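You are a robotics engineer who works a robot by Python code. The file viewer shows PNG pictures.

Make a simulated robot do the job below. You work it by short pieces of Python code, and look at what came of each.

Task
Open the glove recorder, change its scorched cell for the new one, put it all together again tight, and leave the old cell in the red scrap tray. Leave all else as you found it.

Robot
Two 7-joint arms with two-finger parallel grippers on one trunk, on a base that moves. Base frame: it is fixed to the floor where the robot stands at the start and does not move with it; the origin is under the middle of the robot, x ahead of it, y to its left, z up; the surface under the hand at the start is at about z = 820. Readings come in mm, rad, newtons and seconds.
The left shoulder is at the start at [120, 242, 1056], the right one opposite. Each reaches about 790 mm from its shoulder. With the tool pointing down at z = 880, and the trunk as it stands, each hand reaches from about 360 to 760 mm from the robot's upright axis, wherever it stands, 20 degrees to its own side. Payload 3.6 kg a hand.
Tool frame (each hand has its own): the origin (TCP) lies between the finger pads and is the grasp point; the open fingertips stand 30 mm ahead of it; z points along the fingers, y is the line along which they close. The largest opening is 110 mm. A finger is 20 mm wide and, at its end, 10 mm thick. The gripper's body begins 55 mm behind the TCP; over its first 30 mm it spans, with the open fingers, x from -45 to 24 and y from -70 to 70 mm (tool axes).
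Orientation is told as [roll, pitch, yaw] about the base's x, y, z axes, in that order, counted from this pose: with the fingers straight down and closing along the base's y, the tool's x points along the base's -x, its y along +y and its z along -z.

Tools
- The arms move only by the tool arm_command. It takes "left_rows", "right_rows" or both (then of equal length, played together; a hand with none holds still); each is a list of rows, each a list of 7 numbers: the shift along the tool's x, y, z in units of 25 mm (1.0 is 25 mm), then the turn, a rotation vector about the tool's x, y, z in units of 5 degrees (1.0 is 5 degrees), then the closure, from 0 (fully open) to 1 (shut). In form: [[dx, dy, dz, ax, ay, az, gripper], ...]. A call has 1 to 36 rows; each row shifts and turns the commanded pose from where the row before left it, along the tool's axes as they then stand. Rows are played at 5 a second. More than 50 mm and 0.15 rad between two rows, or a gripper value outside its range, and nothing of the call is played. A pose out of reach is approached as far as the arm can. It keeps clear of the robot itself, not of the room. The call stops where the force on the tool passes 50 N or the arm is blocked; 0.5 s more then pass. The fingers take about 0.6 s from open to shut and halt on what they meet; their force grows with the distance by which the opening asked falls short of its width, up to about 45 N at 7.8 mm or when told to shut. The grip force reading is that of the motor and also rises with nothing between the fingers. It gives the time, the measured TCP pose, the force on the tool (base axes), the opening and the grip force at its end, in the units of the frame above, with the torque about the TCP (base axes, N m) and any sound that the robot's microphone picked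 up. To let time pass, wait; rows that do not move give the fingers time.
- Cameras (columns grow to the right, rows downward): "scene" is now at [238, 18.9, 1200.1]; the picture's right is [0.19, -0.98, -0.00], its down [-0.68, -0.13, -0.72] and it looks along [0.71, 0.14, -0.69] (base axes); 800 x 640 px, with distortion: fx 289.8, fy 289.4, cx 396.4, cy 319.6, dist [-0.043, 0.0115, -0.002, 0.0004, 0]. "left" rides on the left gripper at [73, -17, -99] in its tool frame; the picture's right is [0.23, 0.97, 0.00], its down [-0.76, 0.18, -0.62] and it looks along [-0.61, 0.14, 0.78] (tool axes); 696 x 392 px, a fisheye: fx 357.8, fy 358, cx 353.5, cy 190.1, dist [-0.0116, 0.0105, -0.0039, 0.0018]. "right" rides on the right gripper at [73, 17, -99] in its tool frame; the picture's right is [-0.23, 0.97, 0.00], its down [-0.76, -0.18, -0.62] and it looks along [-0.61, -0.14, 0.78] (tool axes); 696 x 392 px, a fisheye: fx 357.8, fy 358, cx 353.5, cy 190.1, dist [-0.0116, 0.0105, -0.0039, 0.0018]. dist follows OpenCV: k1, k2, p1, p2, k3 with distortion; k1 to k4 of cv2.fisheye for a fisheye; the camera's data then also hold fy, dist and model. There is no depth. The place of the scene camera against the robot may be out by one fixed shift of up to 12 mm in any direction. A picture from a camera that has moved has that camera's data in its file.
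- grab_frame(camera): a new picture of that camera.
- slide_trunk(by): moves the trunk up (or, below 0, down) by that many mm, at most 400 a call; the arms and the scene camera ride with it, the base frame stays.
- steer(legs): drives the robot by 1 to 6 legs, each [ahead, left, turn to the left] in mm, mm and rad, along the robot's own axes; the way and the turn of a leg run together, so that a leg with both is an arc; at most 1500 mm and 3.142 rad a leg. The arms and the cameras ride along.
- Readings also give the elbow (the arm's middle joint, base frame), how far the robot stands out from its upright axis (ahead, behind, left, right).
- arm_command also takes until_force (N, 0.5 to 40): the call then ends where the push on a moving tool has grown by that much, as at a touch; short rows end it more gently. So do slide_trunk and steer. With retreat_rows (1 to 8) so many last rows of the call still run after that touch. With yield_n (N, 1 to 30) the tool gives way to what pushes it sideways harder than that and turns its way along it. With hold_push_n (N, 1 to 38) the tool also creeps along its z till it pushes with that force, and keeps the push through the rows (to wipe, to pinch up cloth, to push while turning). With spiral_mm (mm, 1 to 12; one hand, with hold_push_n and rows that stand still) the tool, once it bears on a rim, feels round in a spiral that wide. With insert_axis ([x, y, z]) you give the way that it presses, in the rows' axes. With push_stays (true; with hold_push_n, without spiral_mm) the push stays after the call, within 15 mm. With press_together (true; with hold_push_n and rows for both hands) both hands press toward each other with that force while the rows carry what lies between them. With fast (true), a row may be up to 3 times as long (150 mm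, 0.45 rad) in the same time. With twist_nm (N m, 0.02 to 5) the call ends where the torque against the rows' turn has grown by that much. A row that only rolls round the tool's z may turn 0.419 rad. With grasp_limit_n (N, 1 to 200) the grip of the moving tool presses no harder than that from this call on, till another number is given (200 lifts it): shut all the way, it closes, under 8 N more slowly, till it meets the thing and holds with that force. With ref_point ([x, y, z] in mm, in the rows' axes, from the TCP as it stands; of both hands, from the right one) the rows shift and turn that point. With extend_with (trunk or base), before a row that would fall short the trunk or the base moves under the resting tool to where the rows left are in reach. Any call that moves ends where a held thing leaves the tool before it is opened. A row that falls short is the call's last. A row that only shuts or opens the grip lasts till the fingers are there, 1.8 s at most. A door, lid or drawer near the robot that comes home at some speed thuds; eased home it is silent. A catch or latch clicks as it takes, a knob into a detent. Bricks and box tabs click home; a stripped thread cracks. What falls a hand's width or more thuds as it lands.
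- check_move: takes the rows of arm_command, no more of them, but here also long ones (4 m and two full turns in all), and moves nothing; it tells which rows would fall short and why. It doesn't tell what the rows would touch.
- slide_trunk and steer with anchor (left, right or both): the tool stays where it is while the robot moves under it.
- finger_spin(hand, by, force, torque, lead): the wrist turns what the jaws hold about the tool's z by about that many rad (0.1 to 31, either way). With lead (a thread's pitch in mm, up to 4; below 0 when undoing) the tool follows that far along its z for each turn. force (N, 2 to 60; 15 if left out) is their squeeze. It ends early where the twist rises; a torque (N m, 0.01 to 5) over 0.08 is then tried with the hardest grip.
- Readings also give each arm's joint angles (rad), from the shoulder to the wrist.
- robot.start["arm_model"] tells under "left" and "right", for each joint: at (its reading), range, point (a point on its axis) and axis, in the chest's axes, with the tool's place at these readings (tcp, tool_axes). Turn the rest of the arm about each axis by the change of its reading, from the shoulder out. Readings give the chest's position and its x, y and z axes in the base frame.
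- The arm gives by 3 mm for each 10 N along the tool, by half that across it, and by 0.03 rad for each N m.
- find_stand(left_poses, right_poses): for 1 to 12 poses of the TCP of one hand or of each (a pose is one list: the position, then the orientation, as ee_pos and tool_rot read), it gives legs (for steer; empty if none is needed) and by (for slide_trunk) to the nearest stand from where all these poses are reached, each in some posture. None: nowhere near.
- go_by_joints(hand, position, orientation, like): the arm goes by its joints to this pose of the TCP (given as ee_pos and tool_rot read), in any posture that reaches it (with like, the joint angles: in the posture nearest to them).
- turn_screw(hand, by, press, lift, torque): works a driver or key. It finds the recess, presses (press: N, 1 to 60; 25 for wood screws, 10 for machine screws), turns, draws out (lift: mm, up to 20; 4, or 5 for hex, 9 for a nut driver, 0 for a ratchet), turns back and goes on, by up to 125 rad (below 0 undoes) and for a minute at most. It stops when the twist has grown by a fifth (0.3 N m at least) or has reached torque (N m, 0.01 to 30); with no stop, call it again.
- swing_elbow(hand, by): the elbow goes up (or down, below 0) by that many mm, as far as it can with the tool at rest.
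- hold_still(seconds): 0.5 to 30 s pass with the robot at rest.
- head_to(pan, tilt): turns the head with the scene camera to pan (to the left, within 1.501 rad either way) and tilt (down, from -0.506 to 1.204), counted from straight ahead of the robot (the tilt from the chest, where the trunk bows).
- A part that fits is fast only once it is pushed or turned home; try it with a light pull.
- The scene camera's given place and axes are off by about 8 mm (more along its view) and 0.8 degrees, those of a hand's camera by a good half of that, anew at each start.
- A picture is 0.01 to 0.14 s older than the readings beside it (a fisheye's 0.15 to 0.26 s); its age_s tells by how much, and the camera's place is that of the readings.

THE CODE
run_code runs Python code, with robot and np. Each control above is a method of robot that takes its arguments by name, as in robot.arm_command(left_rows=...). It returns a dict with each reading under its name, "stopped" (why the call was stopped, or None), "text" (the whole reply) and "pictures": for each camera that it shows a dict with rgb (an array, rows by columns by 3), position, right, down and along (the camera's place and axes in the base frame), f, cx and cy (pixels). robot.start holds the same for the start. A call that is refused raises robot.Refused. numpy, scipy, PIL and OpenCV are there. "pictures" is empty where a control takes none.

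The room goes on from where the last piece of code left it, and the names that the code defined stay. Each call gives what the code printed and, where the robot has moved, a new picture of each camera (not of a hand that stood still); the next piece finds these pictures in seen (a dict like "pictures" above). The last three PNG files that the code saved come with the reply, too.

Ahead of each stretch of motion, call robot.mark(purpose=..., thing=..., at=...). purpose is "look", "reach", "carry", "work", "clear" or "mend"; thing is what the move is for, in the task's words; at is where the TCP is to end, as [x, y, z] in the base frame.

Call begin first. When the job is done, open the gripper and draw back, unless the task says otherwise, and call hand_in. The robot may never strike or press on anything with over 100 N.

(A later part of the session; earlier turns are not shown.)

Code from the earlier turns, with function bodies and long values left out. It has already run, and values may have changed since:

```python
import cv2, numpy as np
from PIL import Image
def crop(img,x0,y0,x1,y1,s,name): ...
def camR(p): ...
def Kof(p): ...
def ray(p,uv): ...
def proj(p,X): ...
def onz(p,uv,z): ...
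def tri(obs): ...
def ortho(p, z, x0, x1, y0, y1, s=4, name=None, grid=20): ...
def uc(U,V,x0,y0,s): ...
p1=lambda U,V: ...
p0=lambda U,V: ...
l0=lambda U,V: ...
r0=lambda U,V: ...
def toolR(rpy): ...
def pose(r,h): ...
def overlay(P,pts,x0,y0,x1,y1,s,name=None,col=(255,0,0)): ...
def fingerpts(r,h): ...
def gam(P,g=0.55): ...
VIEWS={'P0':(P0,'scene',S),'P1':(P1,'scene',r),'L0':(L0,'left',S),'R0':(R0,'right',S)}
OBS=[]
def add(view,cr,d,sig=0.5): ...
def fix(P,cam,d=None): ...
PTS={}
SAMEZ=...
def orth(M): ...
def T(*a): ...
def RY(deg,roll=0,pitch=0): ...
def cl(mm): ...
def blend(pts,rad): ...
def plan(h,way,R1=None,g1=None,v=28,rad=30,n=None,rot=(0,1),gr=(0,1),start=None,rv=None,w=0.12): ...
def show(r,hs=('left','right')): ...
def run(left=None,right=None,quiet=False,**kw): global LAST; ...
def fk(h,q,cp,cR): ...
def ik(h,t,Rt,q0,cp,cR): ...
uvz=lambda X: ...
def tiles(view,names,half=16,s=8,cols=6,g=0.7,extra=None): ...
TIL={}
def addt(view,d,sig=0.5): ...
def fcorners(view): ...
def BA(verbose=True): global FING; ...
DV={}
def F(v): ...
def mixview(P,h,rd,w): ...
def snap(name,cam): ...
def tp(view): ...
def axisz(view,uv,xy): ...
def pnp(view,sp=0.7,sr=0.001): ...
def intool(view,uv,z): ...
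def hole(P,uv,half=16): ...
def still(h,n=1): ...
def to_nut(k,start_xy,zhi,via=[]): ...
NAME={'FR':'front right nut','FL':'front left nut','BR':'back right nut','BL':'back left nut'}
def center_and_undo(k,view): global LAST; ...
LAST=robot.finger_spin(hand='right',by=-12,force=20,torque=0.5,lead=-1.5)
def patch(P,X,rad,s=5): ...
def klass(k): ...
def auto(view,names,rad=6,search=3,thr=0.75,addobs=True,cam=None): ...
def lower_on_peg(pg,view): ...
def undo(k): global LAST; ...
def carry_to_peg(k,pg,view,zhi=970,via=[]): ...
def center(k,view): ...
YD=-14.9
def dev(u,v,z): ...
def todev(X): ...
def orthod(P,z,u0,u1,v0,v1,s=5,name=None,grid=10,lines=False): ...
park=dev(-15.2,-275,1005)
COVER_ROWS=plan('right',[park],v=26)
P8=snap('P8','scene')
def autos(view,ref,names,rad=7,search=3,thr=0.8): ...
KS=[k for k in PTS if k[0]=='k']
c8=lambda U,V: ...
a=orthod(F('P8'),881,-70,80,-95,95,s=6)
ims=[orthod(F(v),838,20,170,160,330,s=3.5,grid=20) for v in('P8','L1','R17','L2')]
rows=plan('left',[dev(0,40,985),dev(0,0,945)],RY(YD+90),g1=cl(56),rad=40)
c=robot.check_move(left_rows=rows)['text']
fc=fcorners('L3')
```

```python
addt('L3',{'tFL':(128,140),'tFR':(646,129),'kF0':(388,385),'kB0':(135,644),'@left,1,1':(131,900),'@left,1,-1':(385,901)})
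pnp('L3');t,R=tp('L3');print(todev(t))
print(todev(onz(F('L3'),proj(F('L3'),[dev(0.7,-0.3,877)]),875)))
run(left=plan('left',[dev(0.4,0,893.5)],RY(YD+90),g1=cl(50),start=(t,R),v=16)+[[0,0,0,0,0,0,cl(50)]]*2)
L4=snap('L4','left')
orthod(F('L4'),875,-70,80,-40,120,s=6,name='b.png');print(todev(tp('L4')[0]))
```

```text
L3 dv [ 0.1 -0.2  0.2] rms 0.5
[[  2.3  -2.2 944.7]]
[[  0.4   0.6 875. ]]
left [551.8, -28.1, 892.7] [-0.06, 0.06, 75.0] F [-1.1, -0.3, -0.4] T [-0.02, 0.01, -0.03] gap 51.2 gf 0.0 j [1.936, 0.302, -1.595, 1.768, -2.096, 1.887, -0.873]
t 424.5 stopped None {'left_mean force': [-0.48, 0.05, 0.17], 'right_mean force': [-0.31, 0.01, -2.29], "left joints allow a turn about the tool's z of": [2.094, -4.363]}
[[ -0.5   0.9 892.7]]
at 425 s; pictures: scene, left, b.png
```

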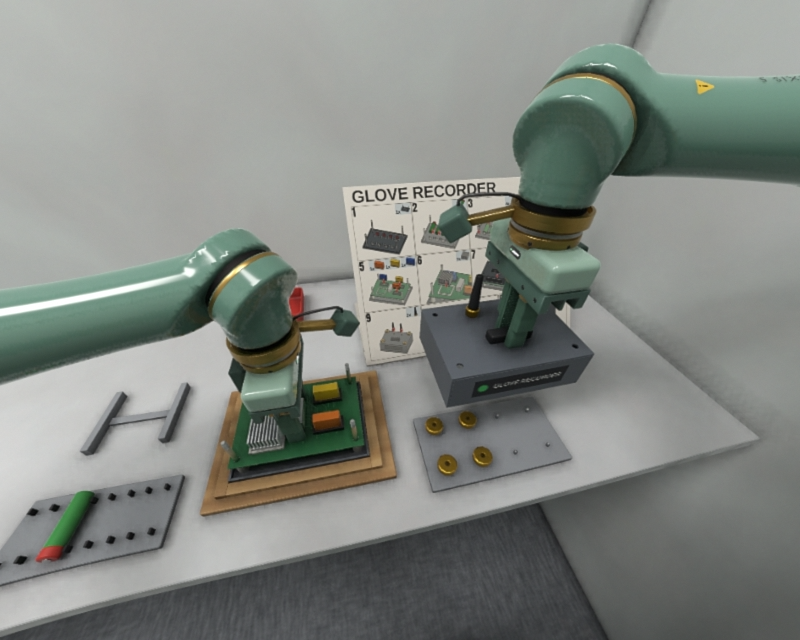

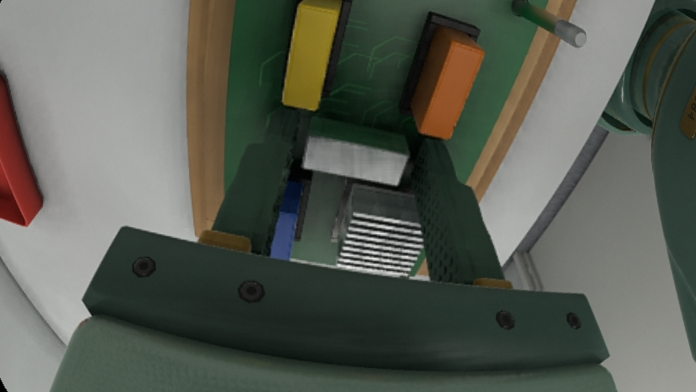

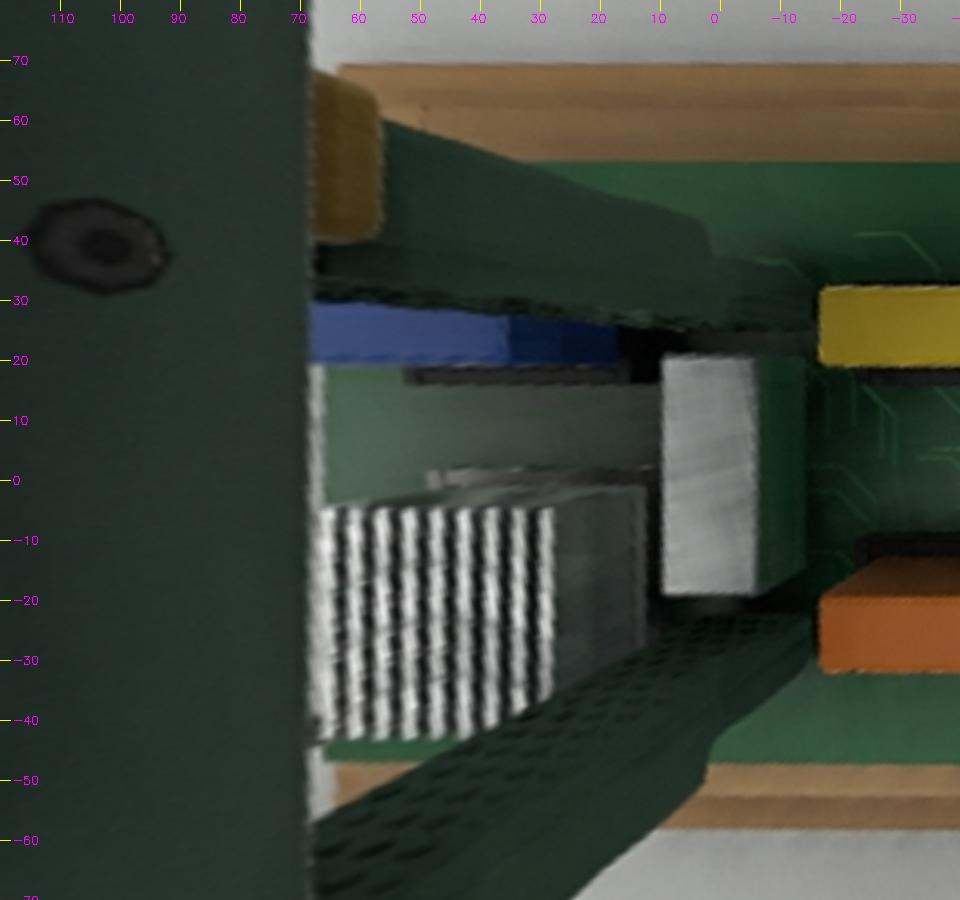

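```python
run(left=[[0,-1.2/25,0,0,0,0,cl(44)]]+[[0,0,0,0,0,0,1]]*4)
L5=snap('L5','left');P9=snap('P9','scene');BOARD_SEAT=(pose(LAST,'left'),tp('L5'))
if abs(LAST['left_finger_gap']-39)<3 and np.linalg.norm(LAST['left_mean force'][:2])<8:
    robot.mark(purpose="carry", thing="circuit board (lift off the posts)", at=list(dev(0,0,953)))
    t,R=pose(LAST,'left');up=R.T@np.array([0,0,1.])
    run(left=[[*(up*d/25),0,0,0,1] for d in [2,3,4]+[5]*10+[2]],until_force=14)
    L6=snap('L6','left');P10=snap('P10','scene');BOARD_HOVER=(pose(LAST,'left'),tp('L6'))
    crop(P10['rgb'],190,335,410,520,5,'a.png')
```

```text
left [554.3, -29.0, 891.9] [-0.52, 0.23, 75.0] F [0.6, -0.1, 1.8] T [-0.03, -0.03, 0.02] gap 39.0 gf 44.5 j [1.937, 0.304, -1.595, 1.768, -2.1, 1.883, -0.871]
t 425.8 stopped None {'left_mean force': [-0.02, -0.4, 1.75], 'right_mean force': [-0.08, 0.14, -2.2], "left joints allow a turn about the tool's z of": [2.094, -4.363]}
left [554.4, -29.4, 954.4] [-0.4, 0.23, 75.0] F [0.0, 0.3, -2.3] T [0.0, -0.01, 0.01] gap 39.0 gf 44.7 j [2.063, 0.297, -1.548, 1.731, -2.012, 1.974, -0.941]
t 429.0 stopped None {"left joints allow a turn about the tool's z of": [2.094, -4.363]}
at 429 s; pictures: scene, left, a.png
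```

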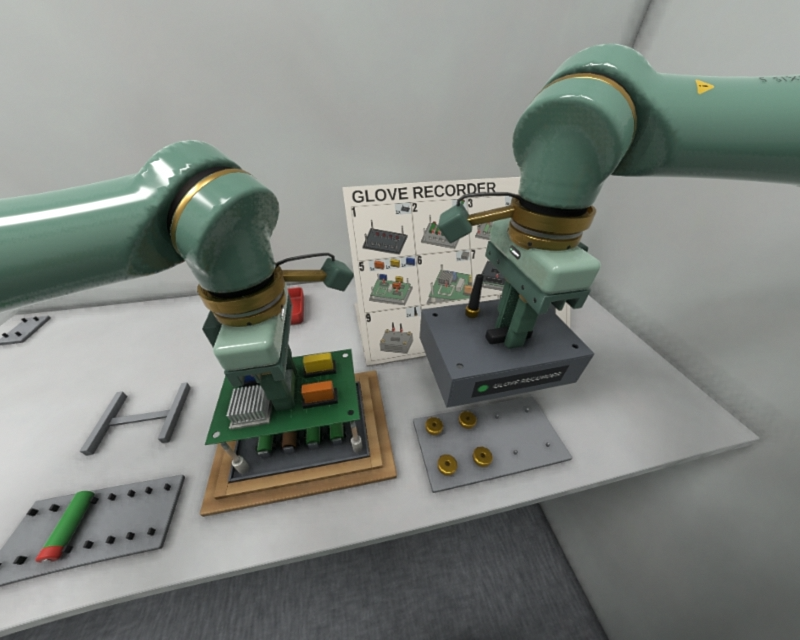

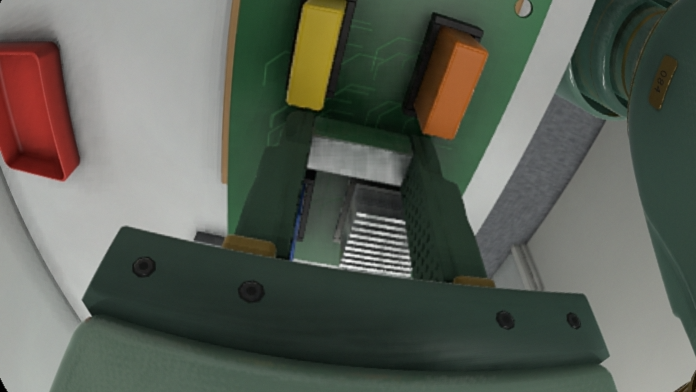

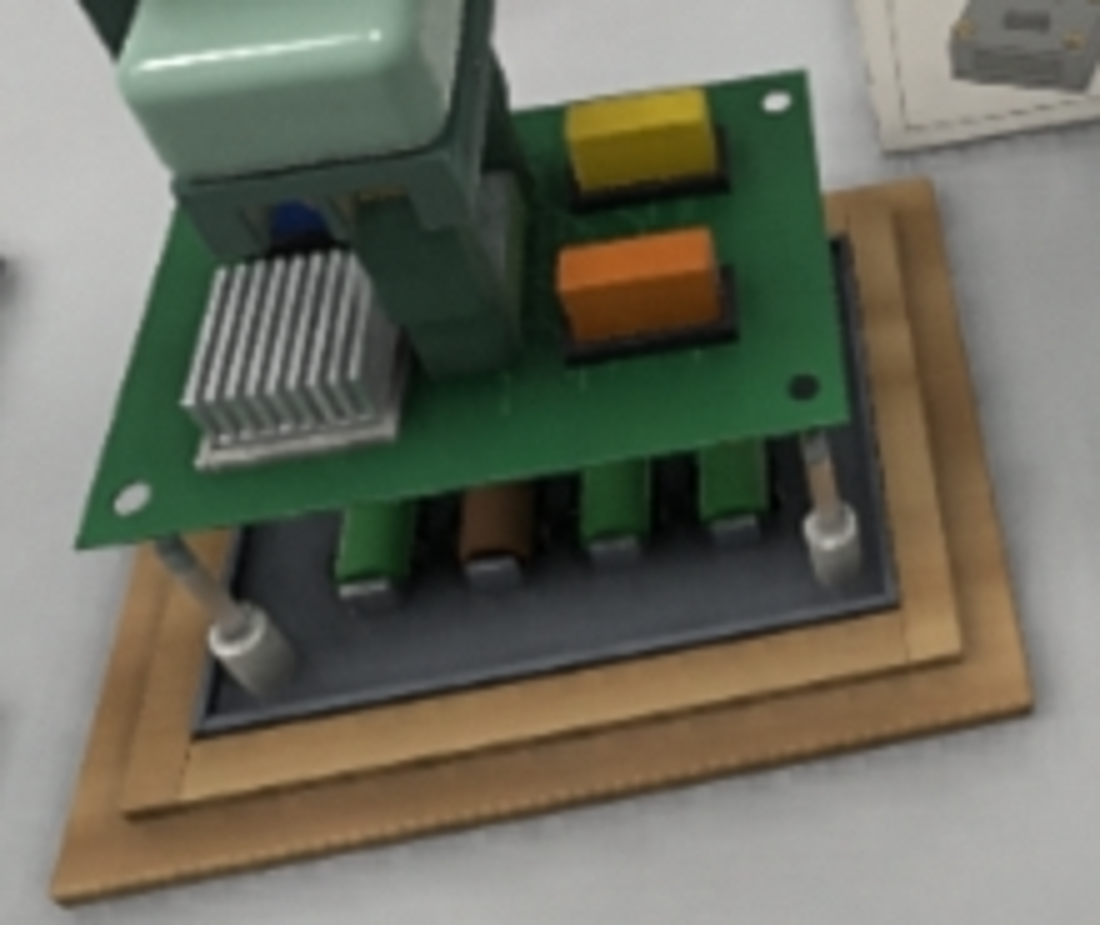

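```python
STAND=dev(64,250,867.5)
robot.mark(purpose="carry", thing="circuit board to its stand", at=list(STAND))
t,R=pose(LAST,'left');t=dev(0.5,0.5,954)
rows=plan('left',[dev(64,250,952),dev(64,250,880)],start=(t,R),rad=50,v=24)
c=robot.check_move(left_rows=rows)['text'];assert 'every' in c,c
run(left=rows)
run(left=[[0,0,2.5/25,0,0,0,1]]*8,until_force=5)
L7=snap('L7','left');P11=snap('P11','scene')
crop(P11['rgb'],190,350,410,520,6,'a.png')
crop(P11['rgb'],40,340,240,490,5,'b.png')
```

```text
left [678.1, 196.3, 878.1] [-0.4, 0.23, 75.11] F [-1.0, 0.6, -2.1] T [-0.02, 0.0, 0.02] gap 39.0 gf 45.3 j [1.972, 0.78, -1.719, 1.56, -2.054, 1.813, -1.529]
t 432.7 stopped None {"left joints allow a turn about the tool's z of": [1.396, -4.887]}
left [677.1, 196.2, 867.6] [-0.4, 0.23, 75.0] F [-0.4, 0.2, -0.6] T [0.06, -0.02, 0.01] gap 39.0 gf 45.1 j [1.944, 0.78, -1.719, 1.564, -2.061, 1.787, -1.511]
t 434.8 stopped stopped in row 8 (left hand): the force on the tool changed by as much as was asked; the commanded pose now lies on the row's line, as far along as the tool got {"left joints allow a turn about the tool's z of": [1.571, -4.887], 'stopped in row 8 (left hand)': "the force on the tool changed by as much as was asked; the commanded pose now lies on the row's line, as far along as the tool got"}
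at 435 s; pictures: scene, left, a.png, b.png
```

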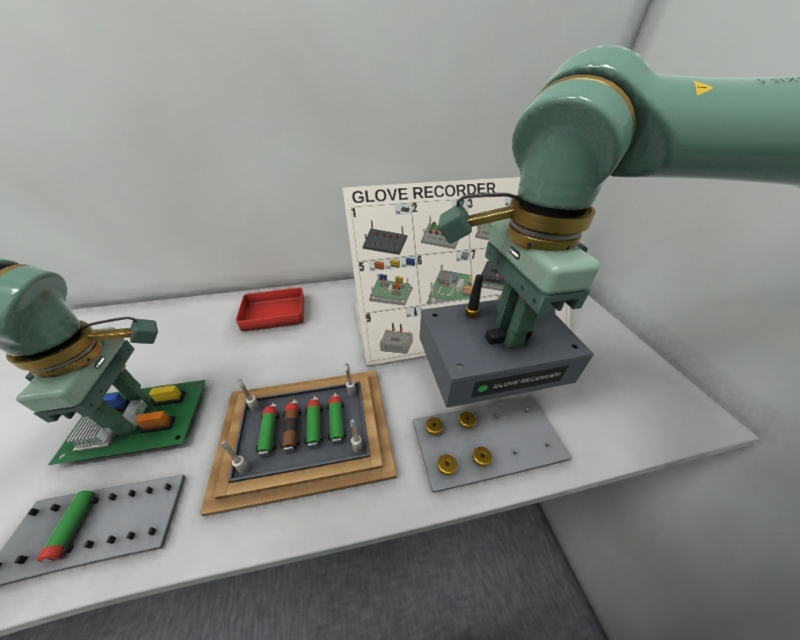

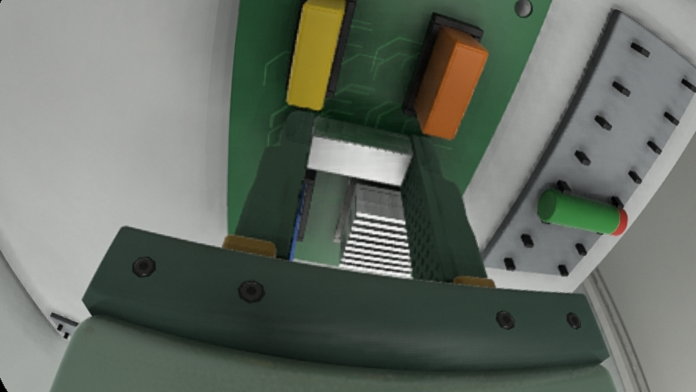

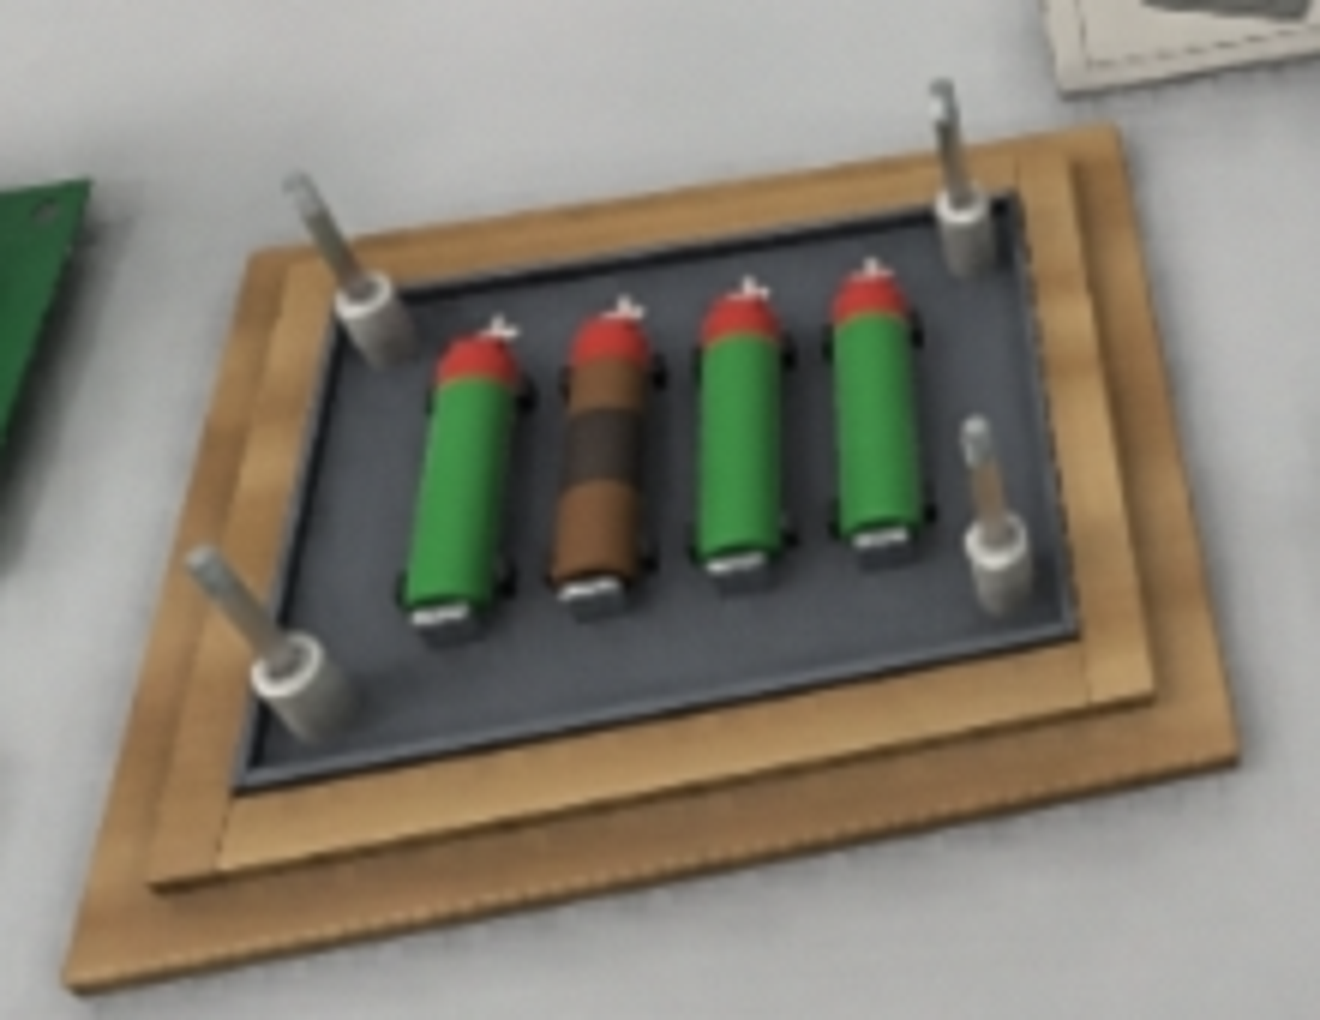

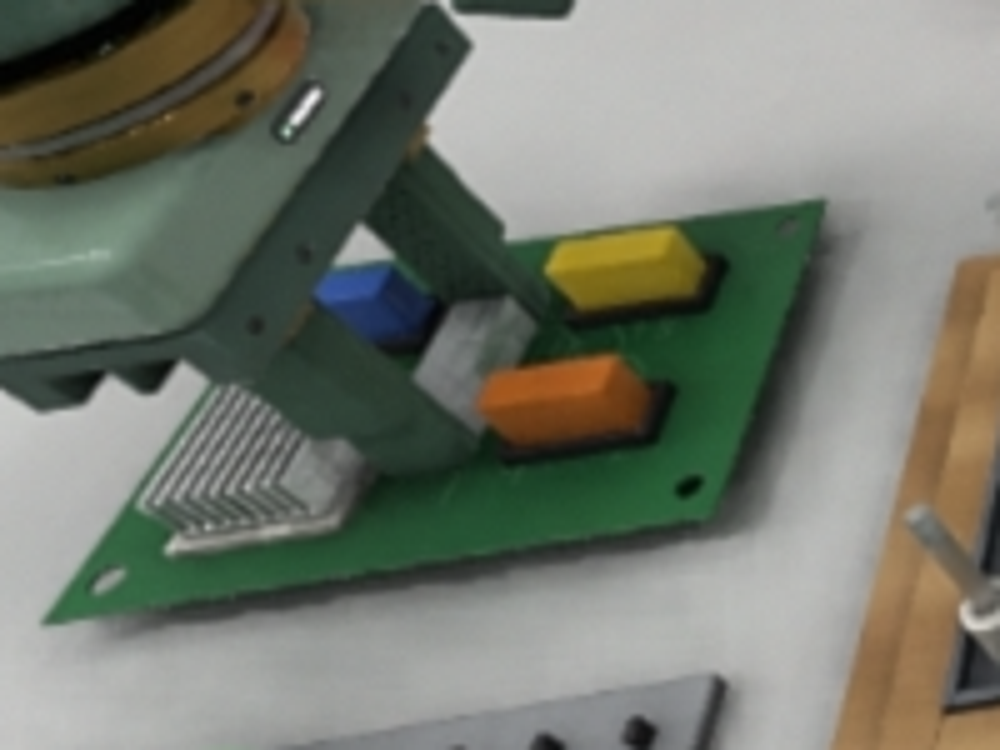

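```python
BOARD_STAND=(pose(LAST,'left'),tp('L7'));print(todev(tp('L7')[0]))
autos('P11','P2',KS+['woodFL','plFL','plFR','plBL','pF2','pF3']);pnp('P11',2,0.003)
orthod(F('P11'),846,-70,70,-95,95,s=7,name='a.png')
ims=[orthod(F(v),836,-135,-25,215,305,s=5) for v in('P11','L0','L7')]
Image.fromarray(np.hstack(ims)).save('b.png')
```

```text
[[ 62.6 250.5 867.9]]
{'woodFL': (0.99, np.float64(1.0), np.float64(-0.4)), 'plFL': (0.96, np.float64(0.4), np.float64(-1.0)), 'plFR': (0.99, np.float64(0.4), np.float64(-1.2)), 'plBL': (0.97, np.float64(0.6), np.float64(-1.6)), 'pF2': (0.94, np.float64(0.4), np.float64(-1.2)), 'pF3': (0.95, np.float64(0.4), np.float64(-1.6)), 'kF0': (0.99, np.float64(0.6), np.float64(-0.8)), 'kF1': (1.0, np.float64(0.6), np.float64(-0.8)), 'kF2': (1.0, np.float64(0.6), np.float64(-0.8)), 'kF3': (1.0, np.float64(0.6), np.float64(-0.8)), 'kB0': (0.99, np.float64(0.8), np.float64(-0.6)), 'kB1': (0.99, np.float64(0.6), np.float64(-0.8)), 'kB2': (0.99, np.float64(1.0), np.float64(-0.6)), 'kB3': (0.99, np.float64(0.8), np.float64(-0.6)), 'kB6': (1.0, np.float64(0.6), np.float64(-0.8))}
P11 dv [-0.4  0.6  0. ] rms 0.16
at 435 s; pictures: a.png, b.png
```

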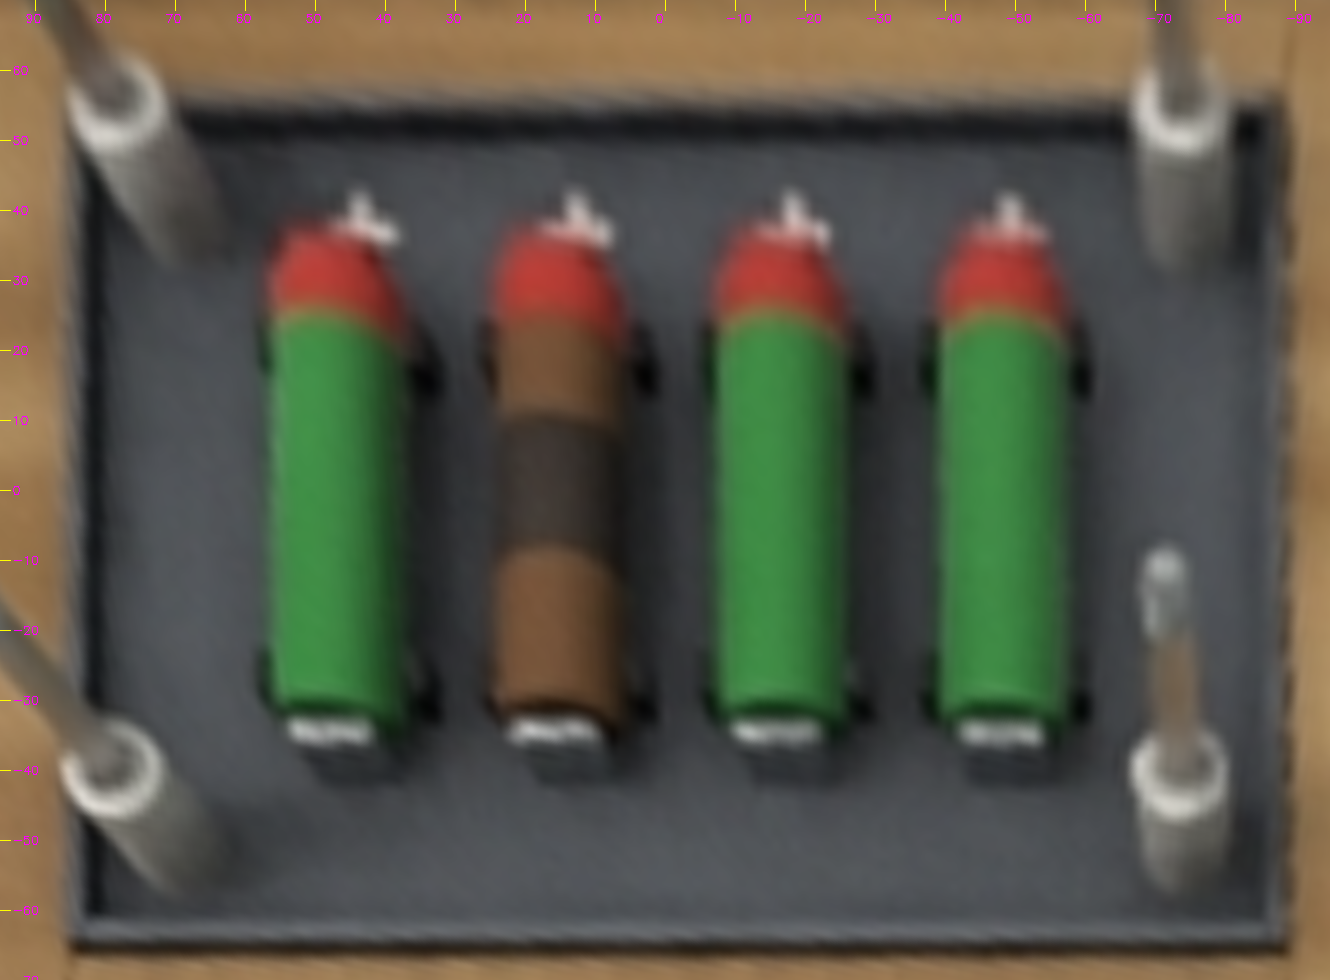

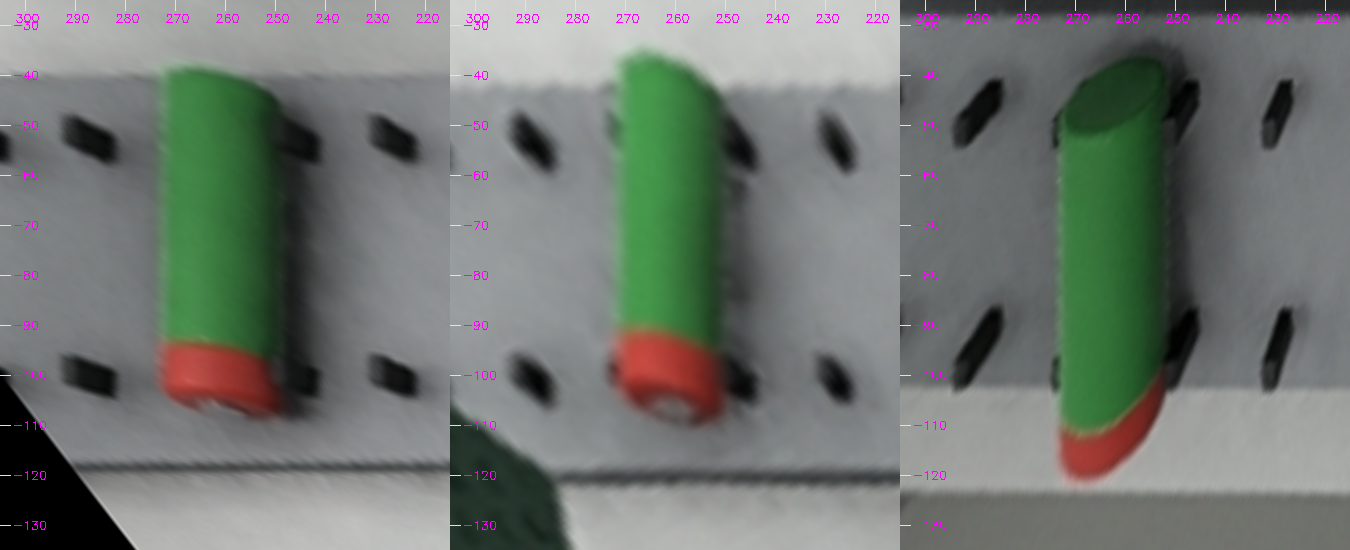

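```python
robot.mark(purpose="clear", thing="circuit board on its stand", at=list(dev(64,250,900)))
run(left=[[0,0,0,0,0,0,cl(50)]],quiet=True)
robot.mark(purpose="reach", thing="scorched cell", at=list(dev(0,16,871)))
t,R=tp('L7')
rows=plan('left',[[t[0],t[1],950],dev(0,16,955),dev(0,16,905)],RY(YD),g1=cl(22.5),start=(t,R),rad=[40,35],rot=(0.15,0.88),gr=(0.25,0.7))
c=robot.check_move(left_rows=rows)['text'];assert 'every' in c,c
run(left=rows+[[0,0,0,0,0,0,cl(22.5)]]*2)
L8=snap('L8','left');fc=fcorners('L8')
Image.fromarray(tiles('L8',['tFL','tBL','tFR','tBR','kF0','kF1','kF2','kB0','kB1','kB2']+list(fc),extra=fc,cols=5)).save('a.png')
orthod(gam(F('L8'),0.7),845,-70,70,-70,90,s=7,name='b.png');print(todev(tp('L8')[0]))
crop(gam(L8,0.7)['rgb'],230,10,480,230,5,'c.png')
```

```text
left [557.9, -15.0, 904.2] [0.23, 0.34, -14.61] F [-1.0, -0.2, -0.3] T [0.0, 0.03, 0.01] gap 23.0 gf 0.0 j [2.072, 0.33, -1.723, 1.772, -1.918, 1.758, -2.428]
t 440.3 stopped None {'left_mean force': [0.3, -0.05, -0.26], 'right_mean force': [0.25, -0.33, -2.04], "left joints allow a turn about the tool's z of": [0.524, -5.934]}
[[  1.8  15.2 905. ]]
at 440 s; pictures: scene, left, a.png, b.png, c.png
```

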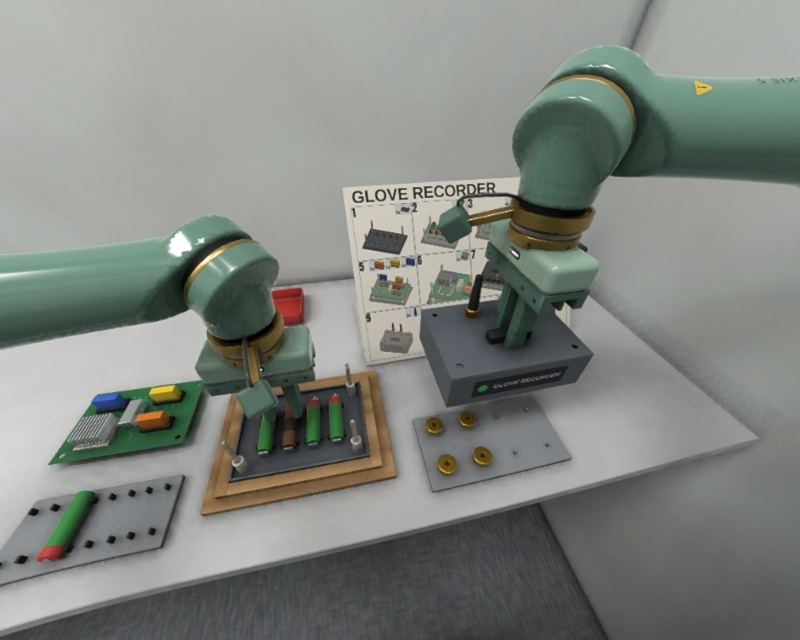

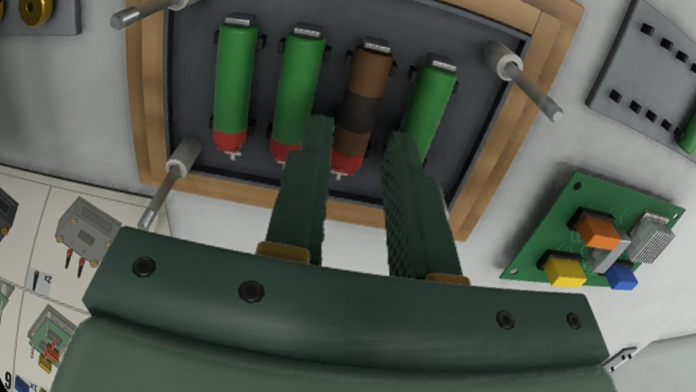

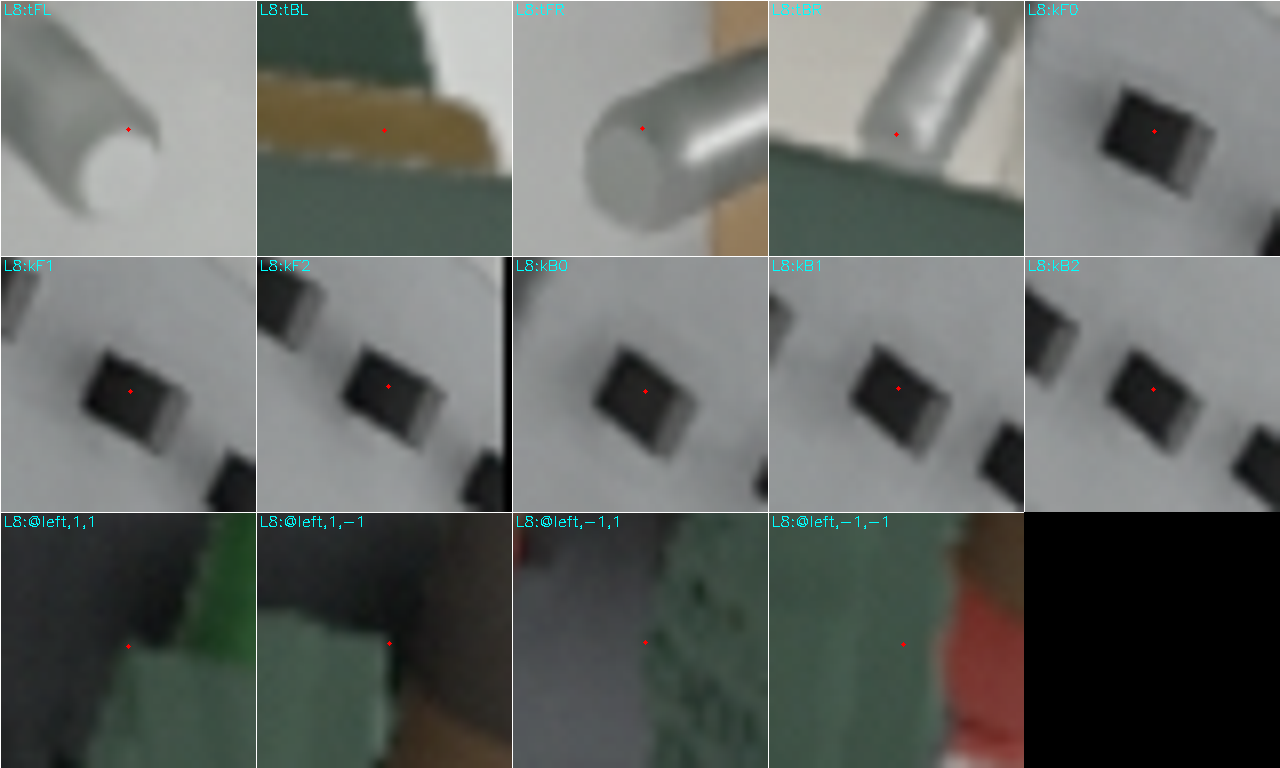

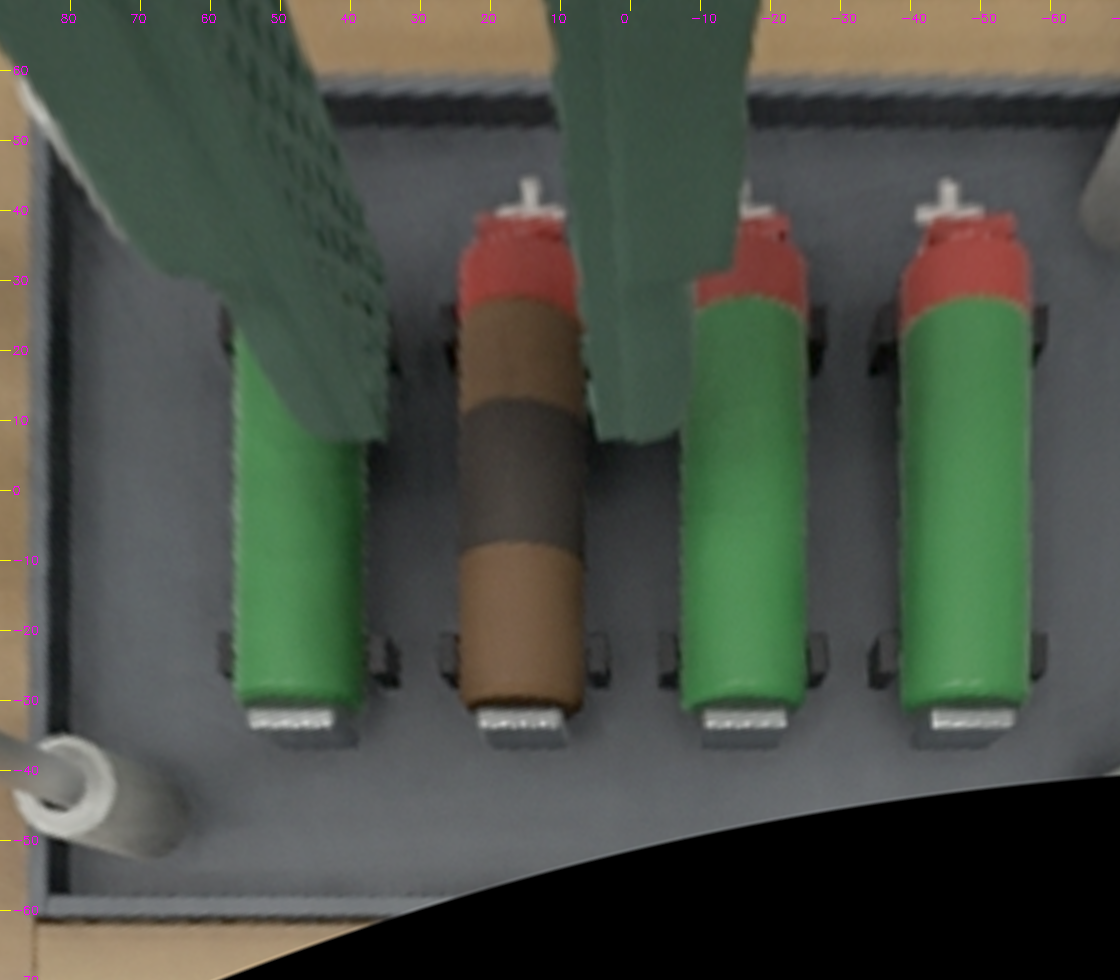

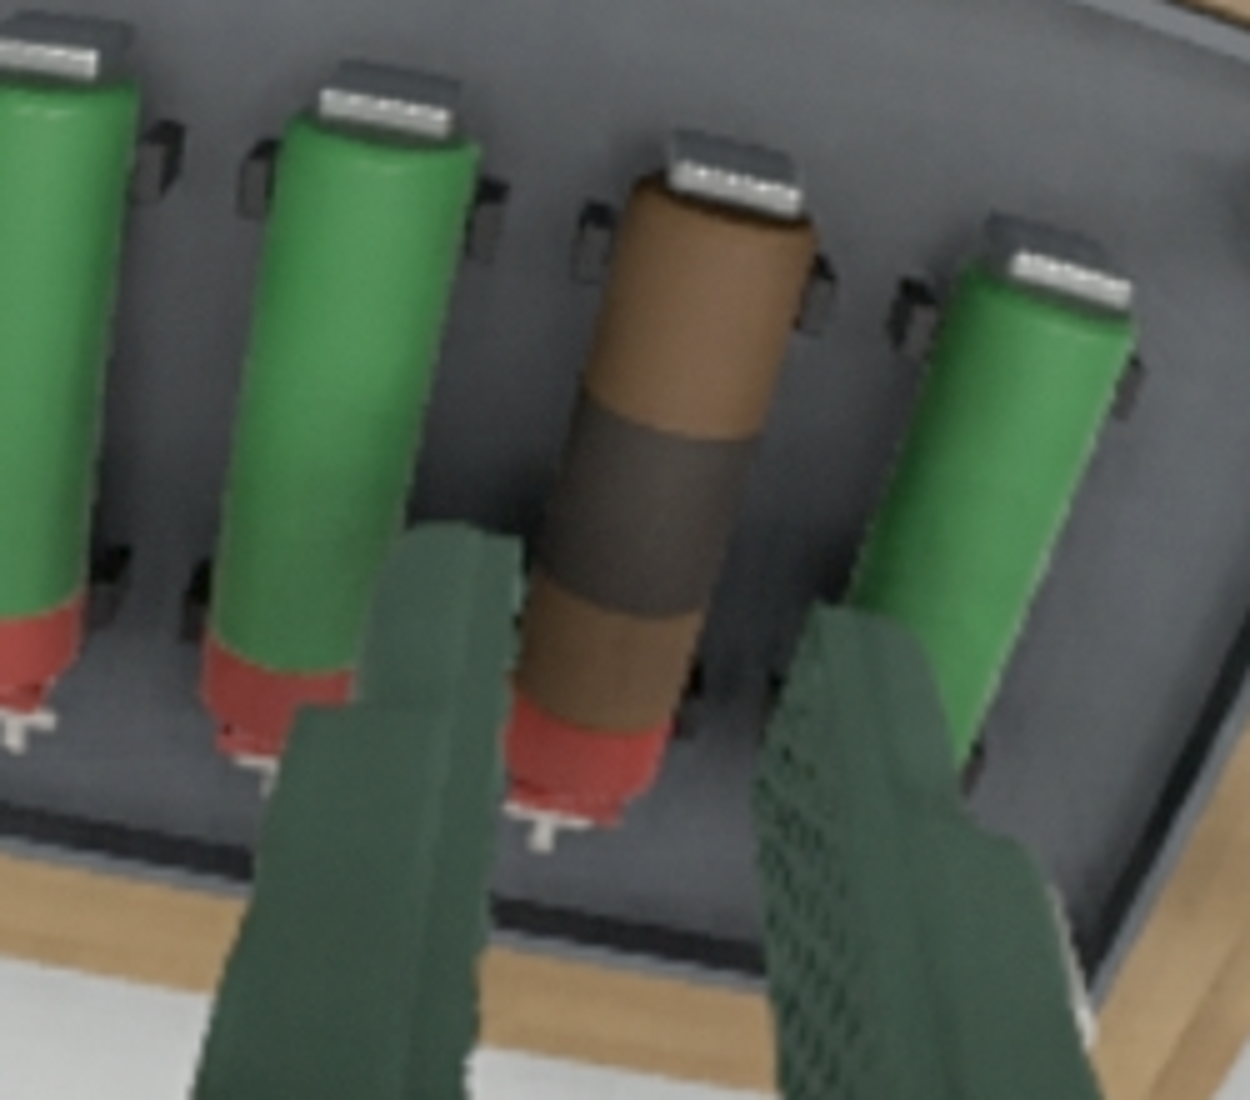

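```python
addt('L8',{'tFL':(117,174),'tFR':(622,173),'kF0':(1157,142),'kF1':(135,402),'kF2':(393,398),'kB0':(645,402),'kB1':(900,401),'kB2':(1156,402),'@left,1,1':(128,646),'@left,1,-1':(388,637)})
def multi(items,half=14,s=8,cols=6,g=0.7):
    ims=[];MT.clear()
    for view,k in items:
        im=tiles(view,[k],half=half,s=s,cols=1,g=g) if inview(view,k) else None
        if im is not None: MT.append((view,k,TIL[view][0][k][:2],half,s,cols));ims.append(im)
    while len(ims)%cols: ims.append(np.zeros_like(ims[0]))
    return np.vstack([np.hstack(ims[i:i+cols]) for i in range(0,len(ims),cols)])
def inview(view,k):
    u,v=proj(F(view),PTS[k])[0];H_,W_=VIEWS[view][0]['rgb'].shape[:2];return 3<u<W_-3 and 3<v<H_-3
MT=[]
def addm(pts,sig=0.5):
    for U,V in pts:
        _,_,_,half,s,cols=MT[0];w=2*half*s;i=int(V//w)*cols+int(U//w);view,k,(x0,y0)=MT[i][:3]
        OBS.append((view,k,uc(U%w,V%w,x0,y0,s),sig));print(view,k,end='; ')
items=[('L4','tFR'),('L5','tFR'),('R7','tFR'),('R10','tFR'),('R12','tBR'),('R14','tFR'),('R14','tBR'),('R16','tFL'),('R17','tBR'),('R13','FL'),('R13','BL'),('R10','BR'),('R16','BL')]+[('L7',k) for k in('kF0','kF1','kF2','kF3','kF6','kB0','kB1','kB2','kB3','kB6','kB7')]+[('L2',k) for k in('kF6','kF7','kB6','kB7')]
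Image.fromarray(multi(items)).save('a.png')
```

```text
at 440 s; pictures: a.png
```

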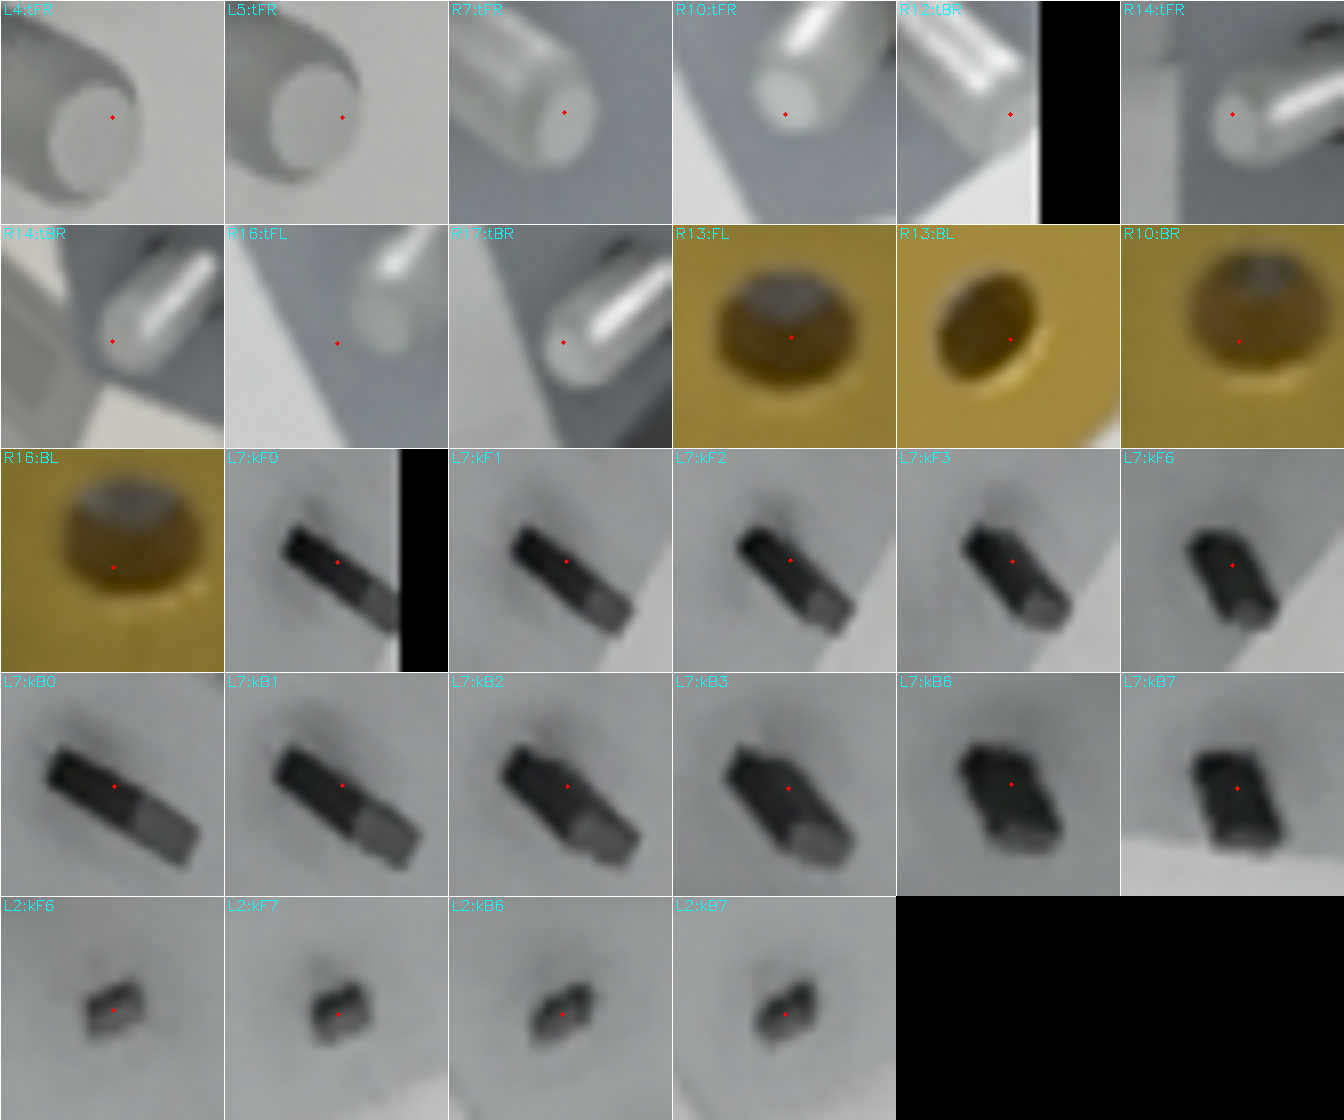

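```python
addm([(95,139),(316,118),(567,123),(787,102),(1235,124),(381,324),(786,328),(986,326),(1261,311),(133,534),
(572,582),(795,580),(1017,578),(1232,580),(123,807),(348,807),(570,807),(789,807),(1011,799),(1237,803),(114,1009),(341,1014),(562,1014),(786,1014)])
for k,uv in dict(FL=(198,586),FR=(974,455),BL=(293,208),BR=(941,117)).items(): OBS.append(('P8','t'+k,c8(*uv),0.7))
SAMEZ.append(['tFL','tFR','tBL','tBR'])
OBS[:]=[o for o in OBS if o[0] not in('R12','R15','R18','P11')]
import time;t0=time.time();sd=BA();print(time.time()-t0)
for k in ['FL','FR','BL','BR','tFL','tFR','tBL','tBR','kF0','kB0']: print(k,todev(PTS[k]),sd.get(k))
print([(v,DV[v][:3].round(1).tolist()) for v in DV if v[0]=='L']);print(todev(tp('L8')[0]))
orthod(gam(F('L8'),0.7),845,-50,55,-30,65,s=10,name='b.png')
```

```text
L4 tFR; L5 tFR; R7 tFR; R10 tFR; R14 tFR; R16 tFL; R13 FL; R13 BL; R10 BR; R16 BL; L7 kF1; L7 kF2; L7 kF3; L7 kF6; L7 kB0; L7 kB1; L7 kB2; L7 kB3; L7 kB6; L7 kB7; L2 kF6; L2 kF7; L2 kB6; L2 kB7; scene [-7.2 -9.2 -6.3] [-0.3, 0.47, 0.38] sd [1.3 1.5 1.2]
left [-1.7 -3.3 -1.5] [-0.47, -0.08, -0.22] sd [0.3 0.4 0.5]
right [ 0.9  4.3 10. ] [-0.23, -0.04, -0.49] sd [0.2 0.4 0.5]
fing [ 9.5 30.   0.8] cost 70.95292086073323
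rms 0.3428361539839677
[('P0', '@right,-1,-1', [-0.4, -1.1]), ('L0', 'cbFR', [-0.8, -0.6]), ('R0', 'FR', [-1.0, -0.5]), ('R2', 'plBL', [1.0, 0.6]), ('R16', 'tFL', [-1.7, 0.1])]
34.88439583778381
FL [[-45.6  74.3 908.4]] [0.4 0.3 0.6]
FR [[-45.8 -73.6 908.5]] [0.3 0.3 0.6]
BL [[ 46.1  74.4 908.4]] [0.4 0.3 0.6]
BR [[ 46.6 -73.8 908.3]] [0.3 0.3 0.6]
tFL [[-45.   74.1 904. ]] [0.3 0.4 0.6]
tFR [[-45.3 -73.7 904.1]] [0.3 0.2 0.6]
tBL [[ 46.   73.9 903.7]] None
tBR [[ 45.8 -74.  903.7]] None
kF0 [[-98.9 167.  832. ]] [0.4 0.3 0.7]
kB0 [[-50.9 166.9 832.1]] [0.4 0.3 0.7]
[('L0', [0.1, -0.1, -0.4]), ('L1', [0.3, -0.2, 0.3]), ('L3', [-0.3, -0.0, 0.3]), ('L2', [0.1, 0.0, 0.0]), ('L4', [0.1, -0.4, -0.3]), ('L5', [0.5, 0.2, -0.2]), ('L7', [-0.1, -0.6, 0.1]), ('L8', [0.5, -0.9, 0.1])]
[[  1.   15.5 904.3]]
at 440 s; pictures: b.png
```

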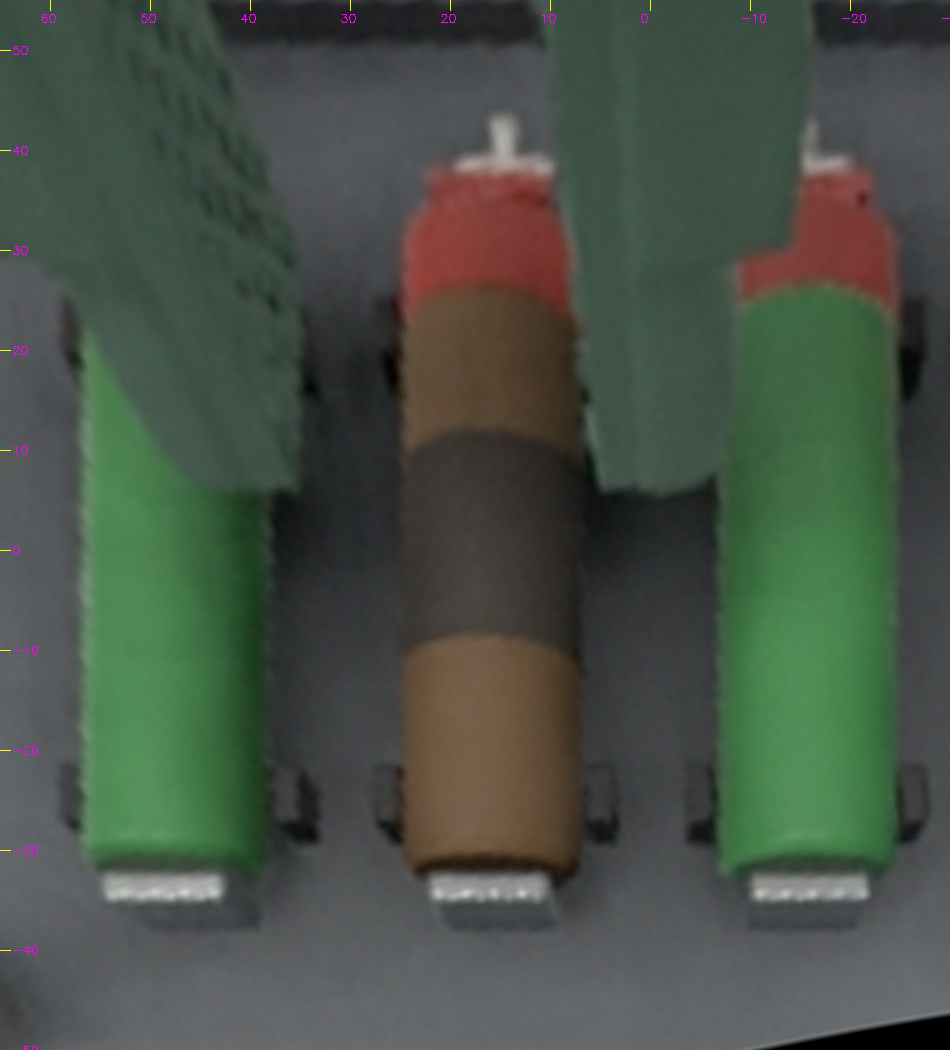

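```python
t,R=tp('L8')
rows=plan('left',[dev(-0.3,15.8,888)],RY(YD),g1=cl(20.6),start=(t,R),n=5,gr=(0,0.01))
run(left=rows)
run(left=[[0,0,d/25,0,0,0,cl(20.6)] for d in (3,4,4,4,2)],until_force=6)
L9=snap('L9','left')
orthod(gam(F('L9'),0.6),845,-50,55,-30,65,s=10,name='b.png');print(todev(tp('L9')[0]))
```

```text
left [556.7, -14.4, 888.3] [-0.4, 0.11, -15.18] F [0.0, -0.4, 0.0] T [0.0, -0.01, 0.02] gap 20.8 gf 0.1 j [2.039, 0.335, -1.733, 1.784, -1.941, 1.719, -2.409]
t 441.5 stopped None {"left joints allow a turn about the tool's z of": [0.524, -5.934]}
left [557.1, -13.4, 871.3] [-0.46, 0.11, -15.18] F [0.3, -0.7, 0.0] T [-0.03, -0.03, 0.01] gap 20.8 gf 0.1 j [2.007, 0.335, -1.751, 1.791, -1.963, 1.689, -2.388]
t 442.9 stopped None {"left joints allow a turn about the tool's z of": [0.698, -5.934]}
[[  0.1  16.4 871. ]]
at 443 s; pictures: scene, left, b.png
```

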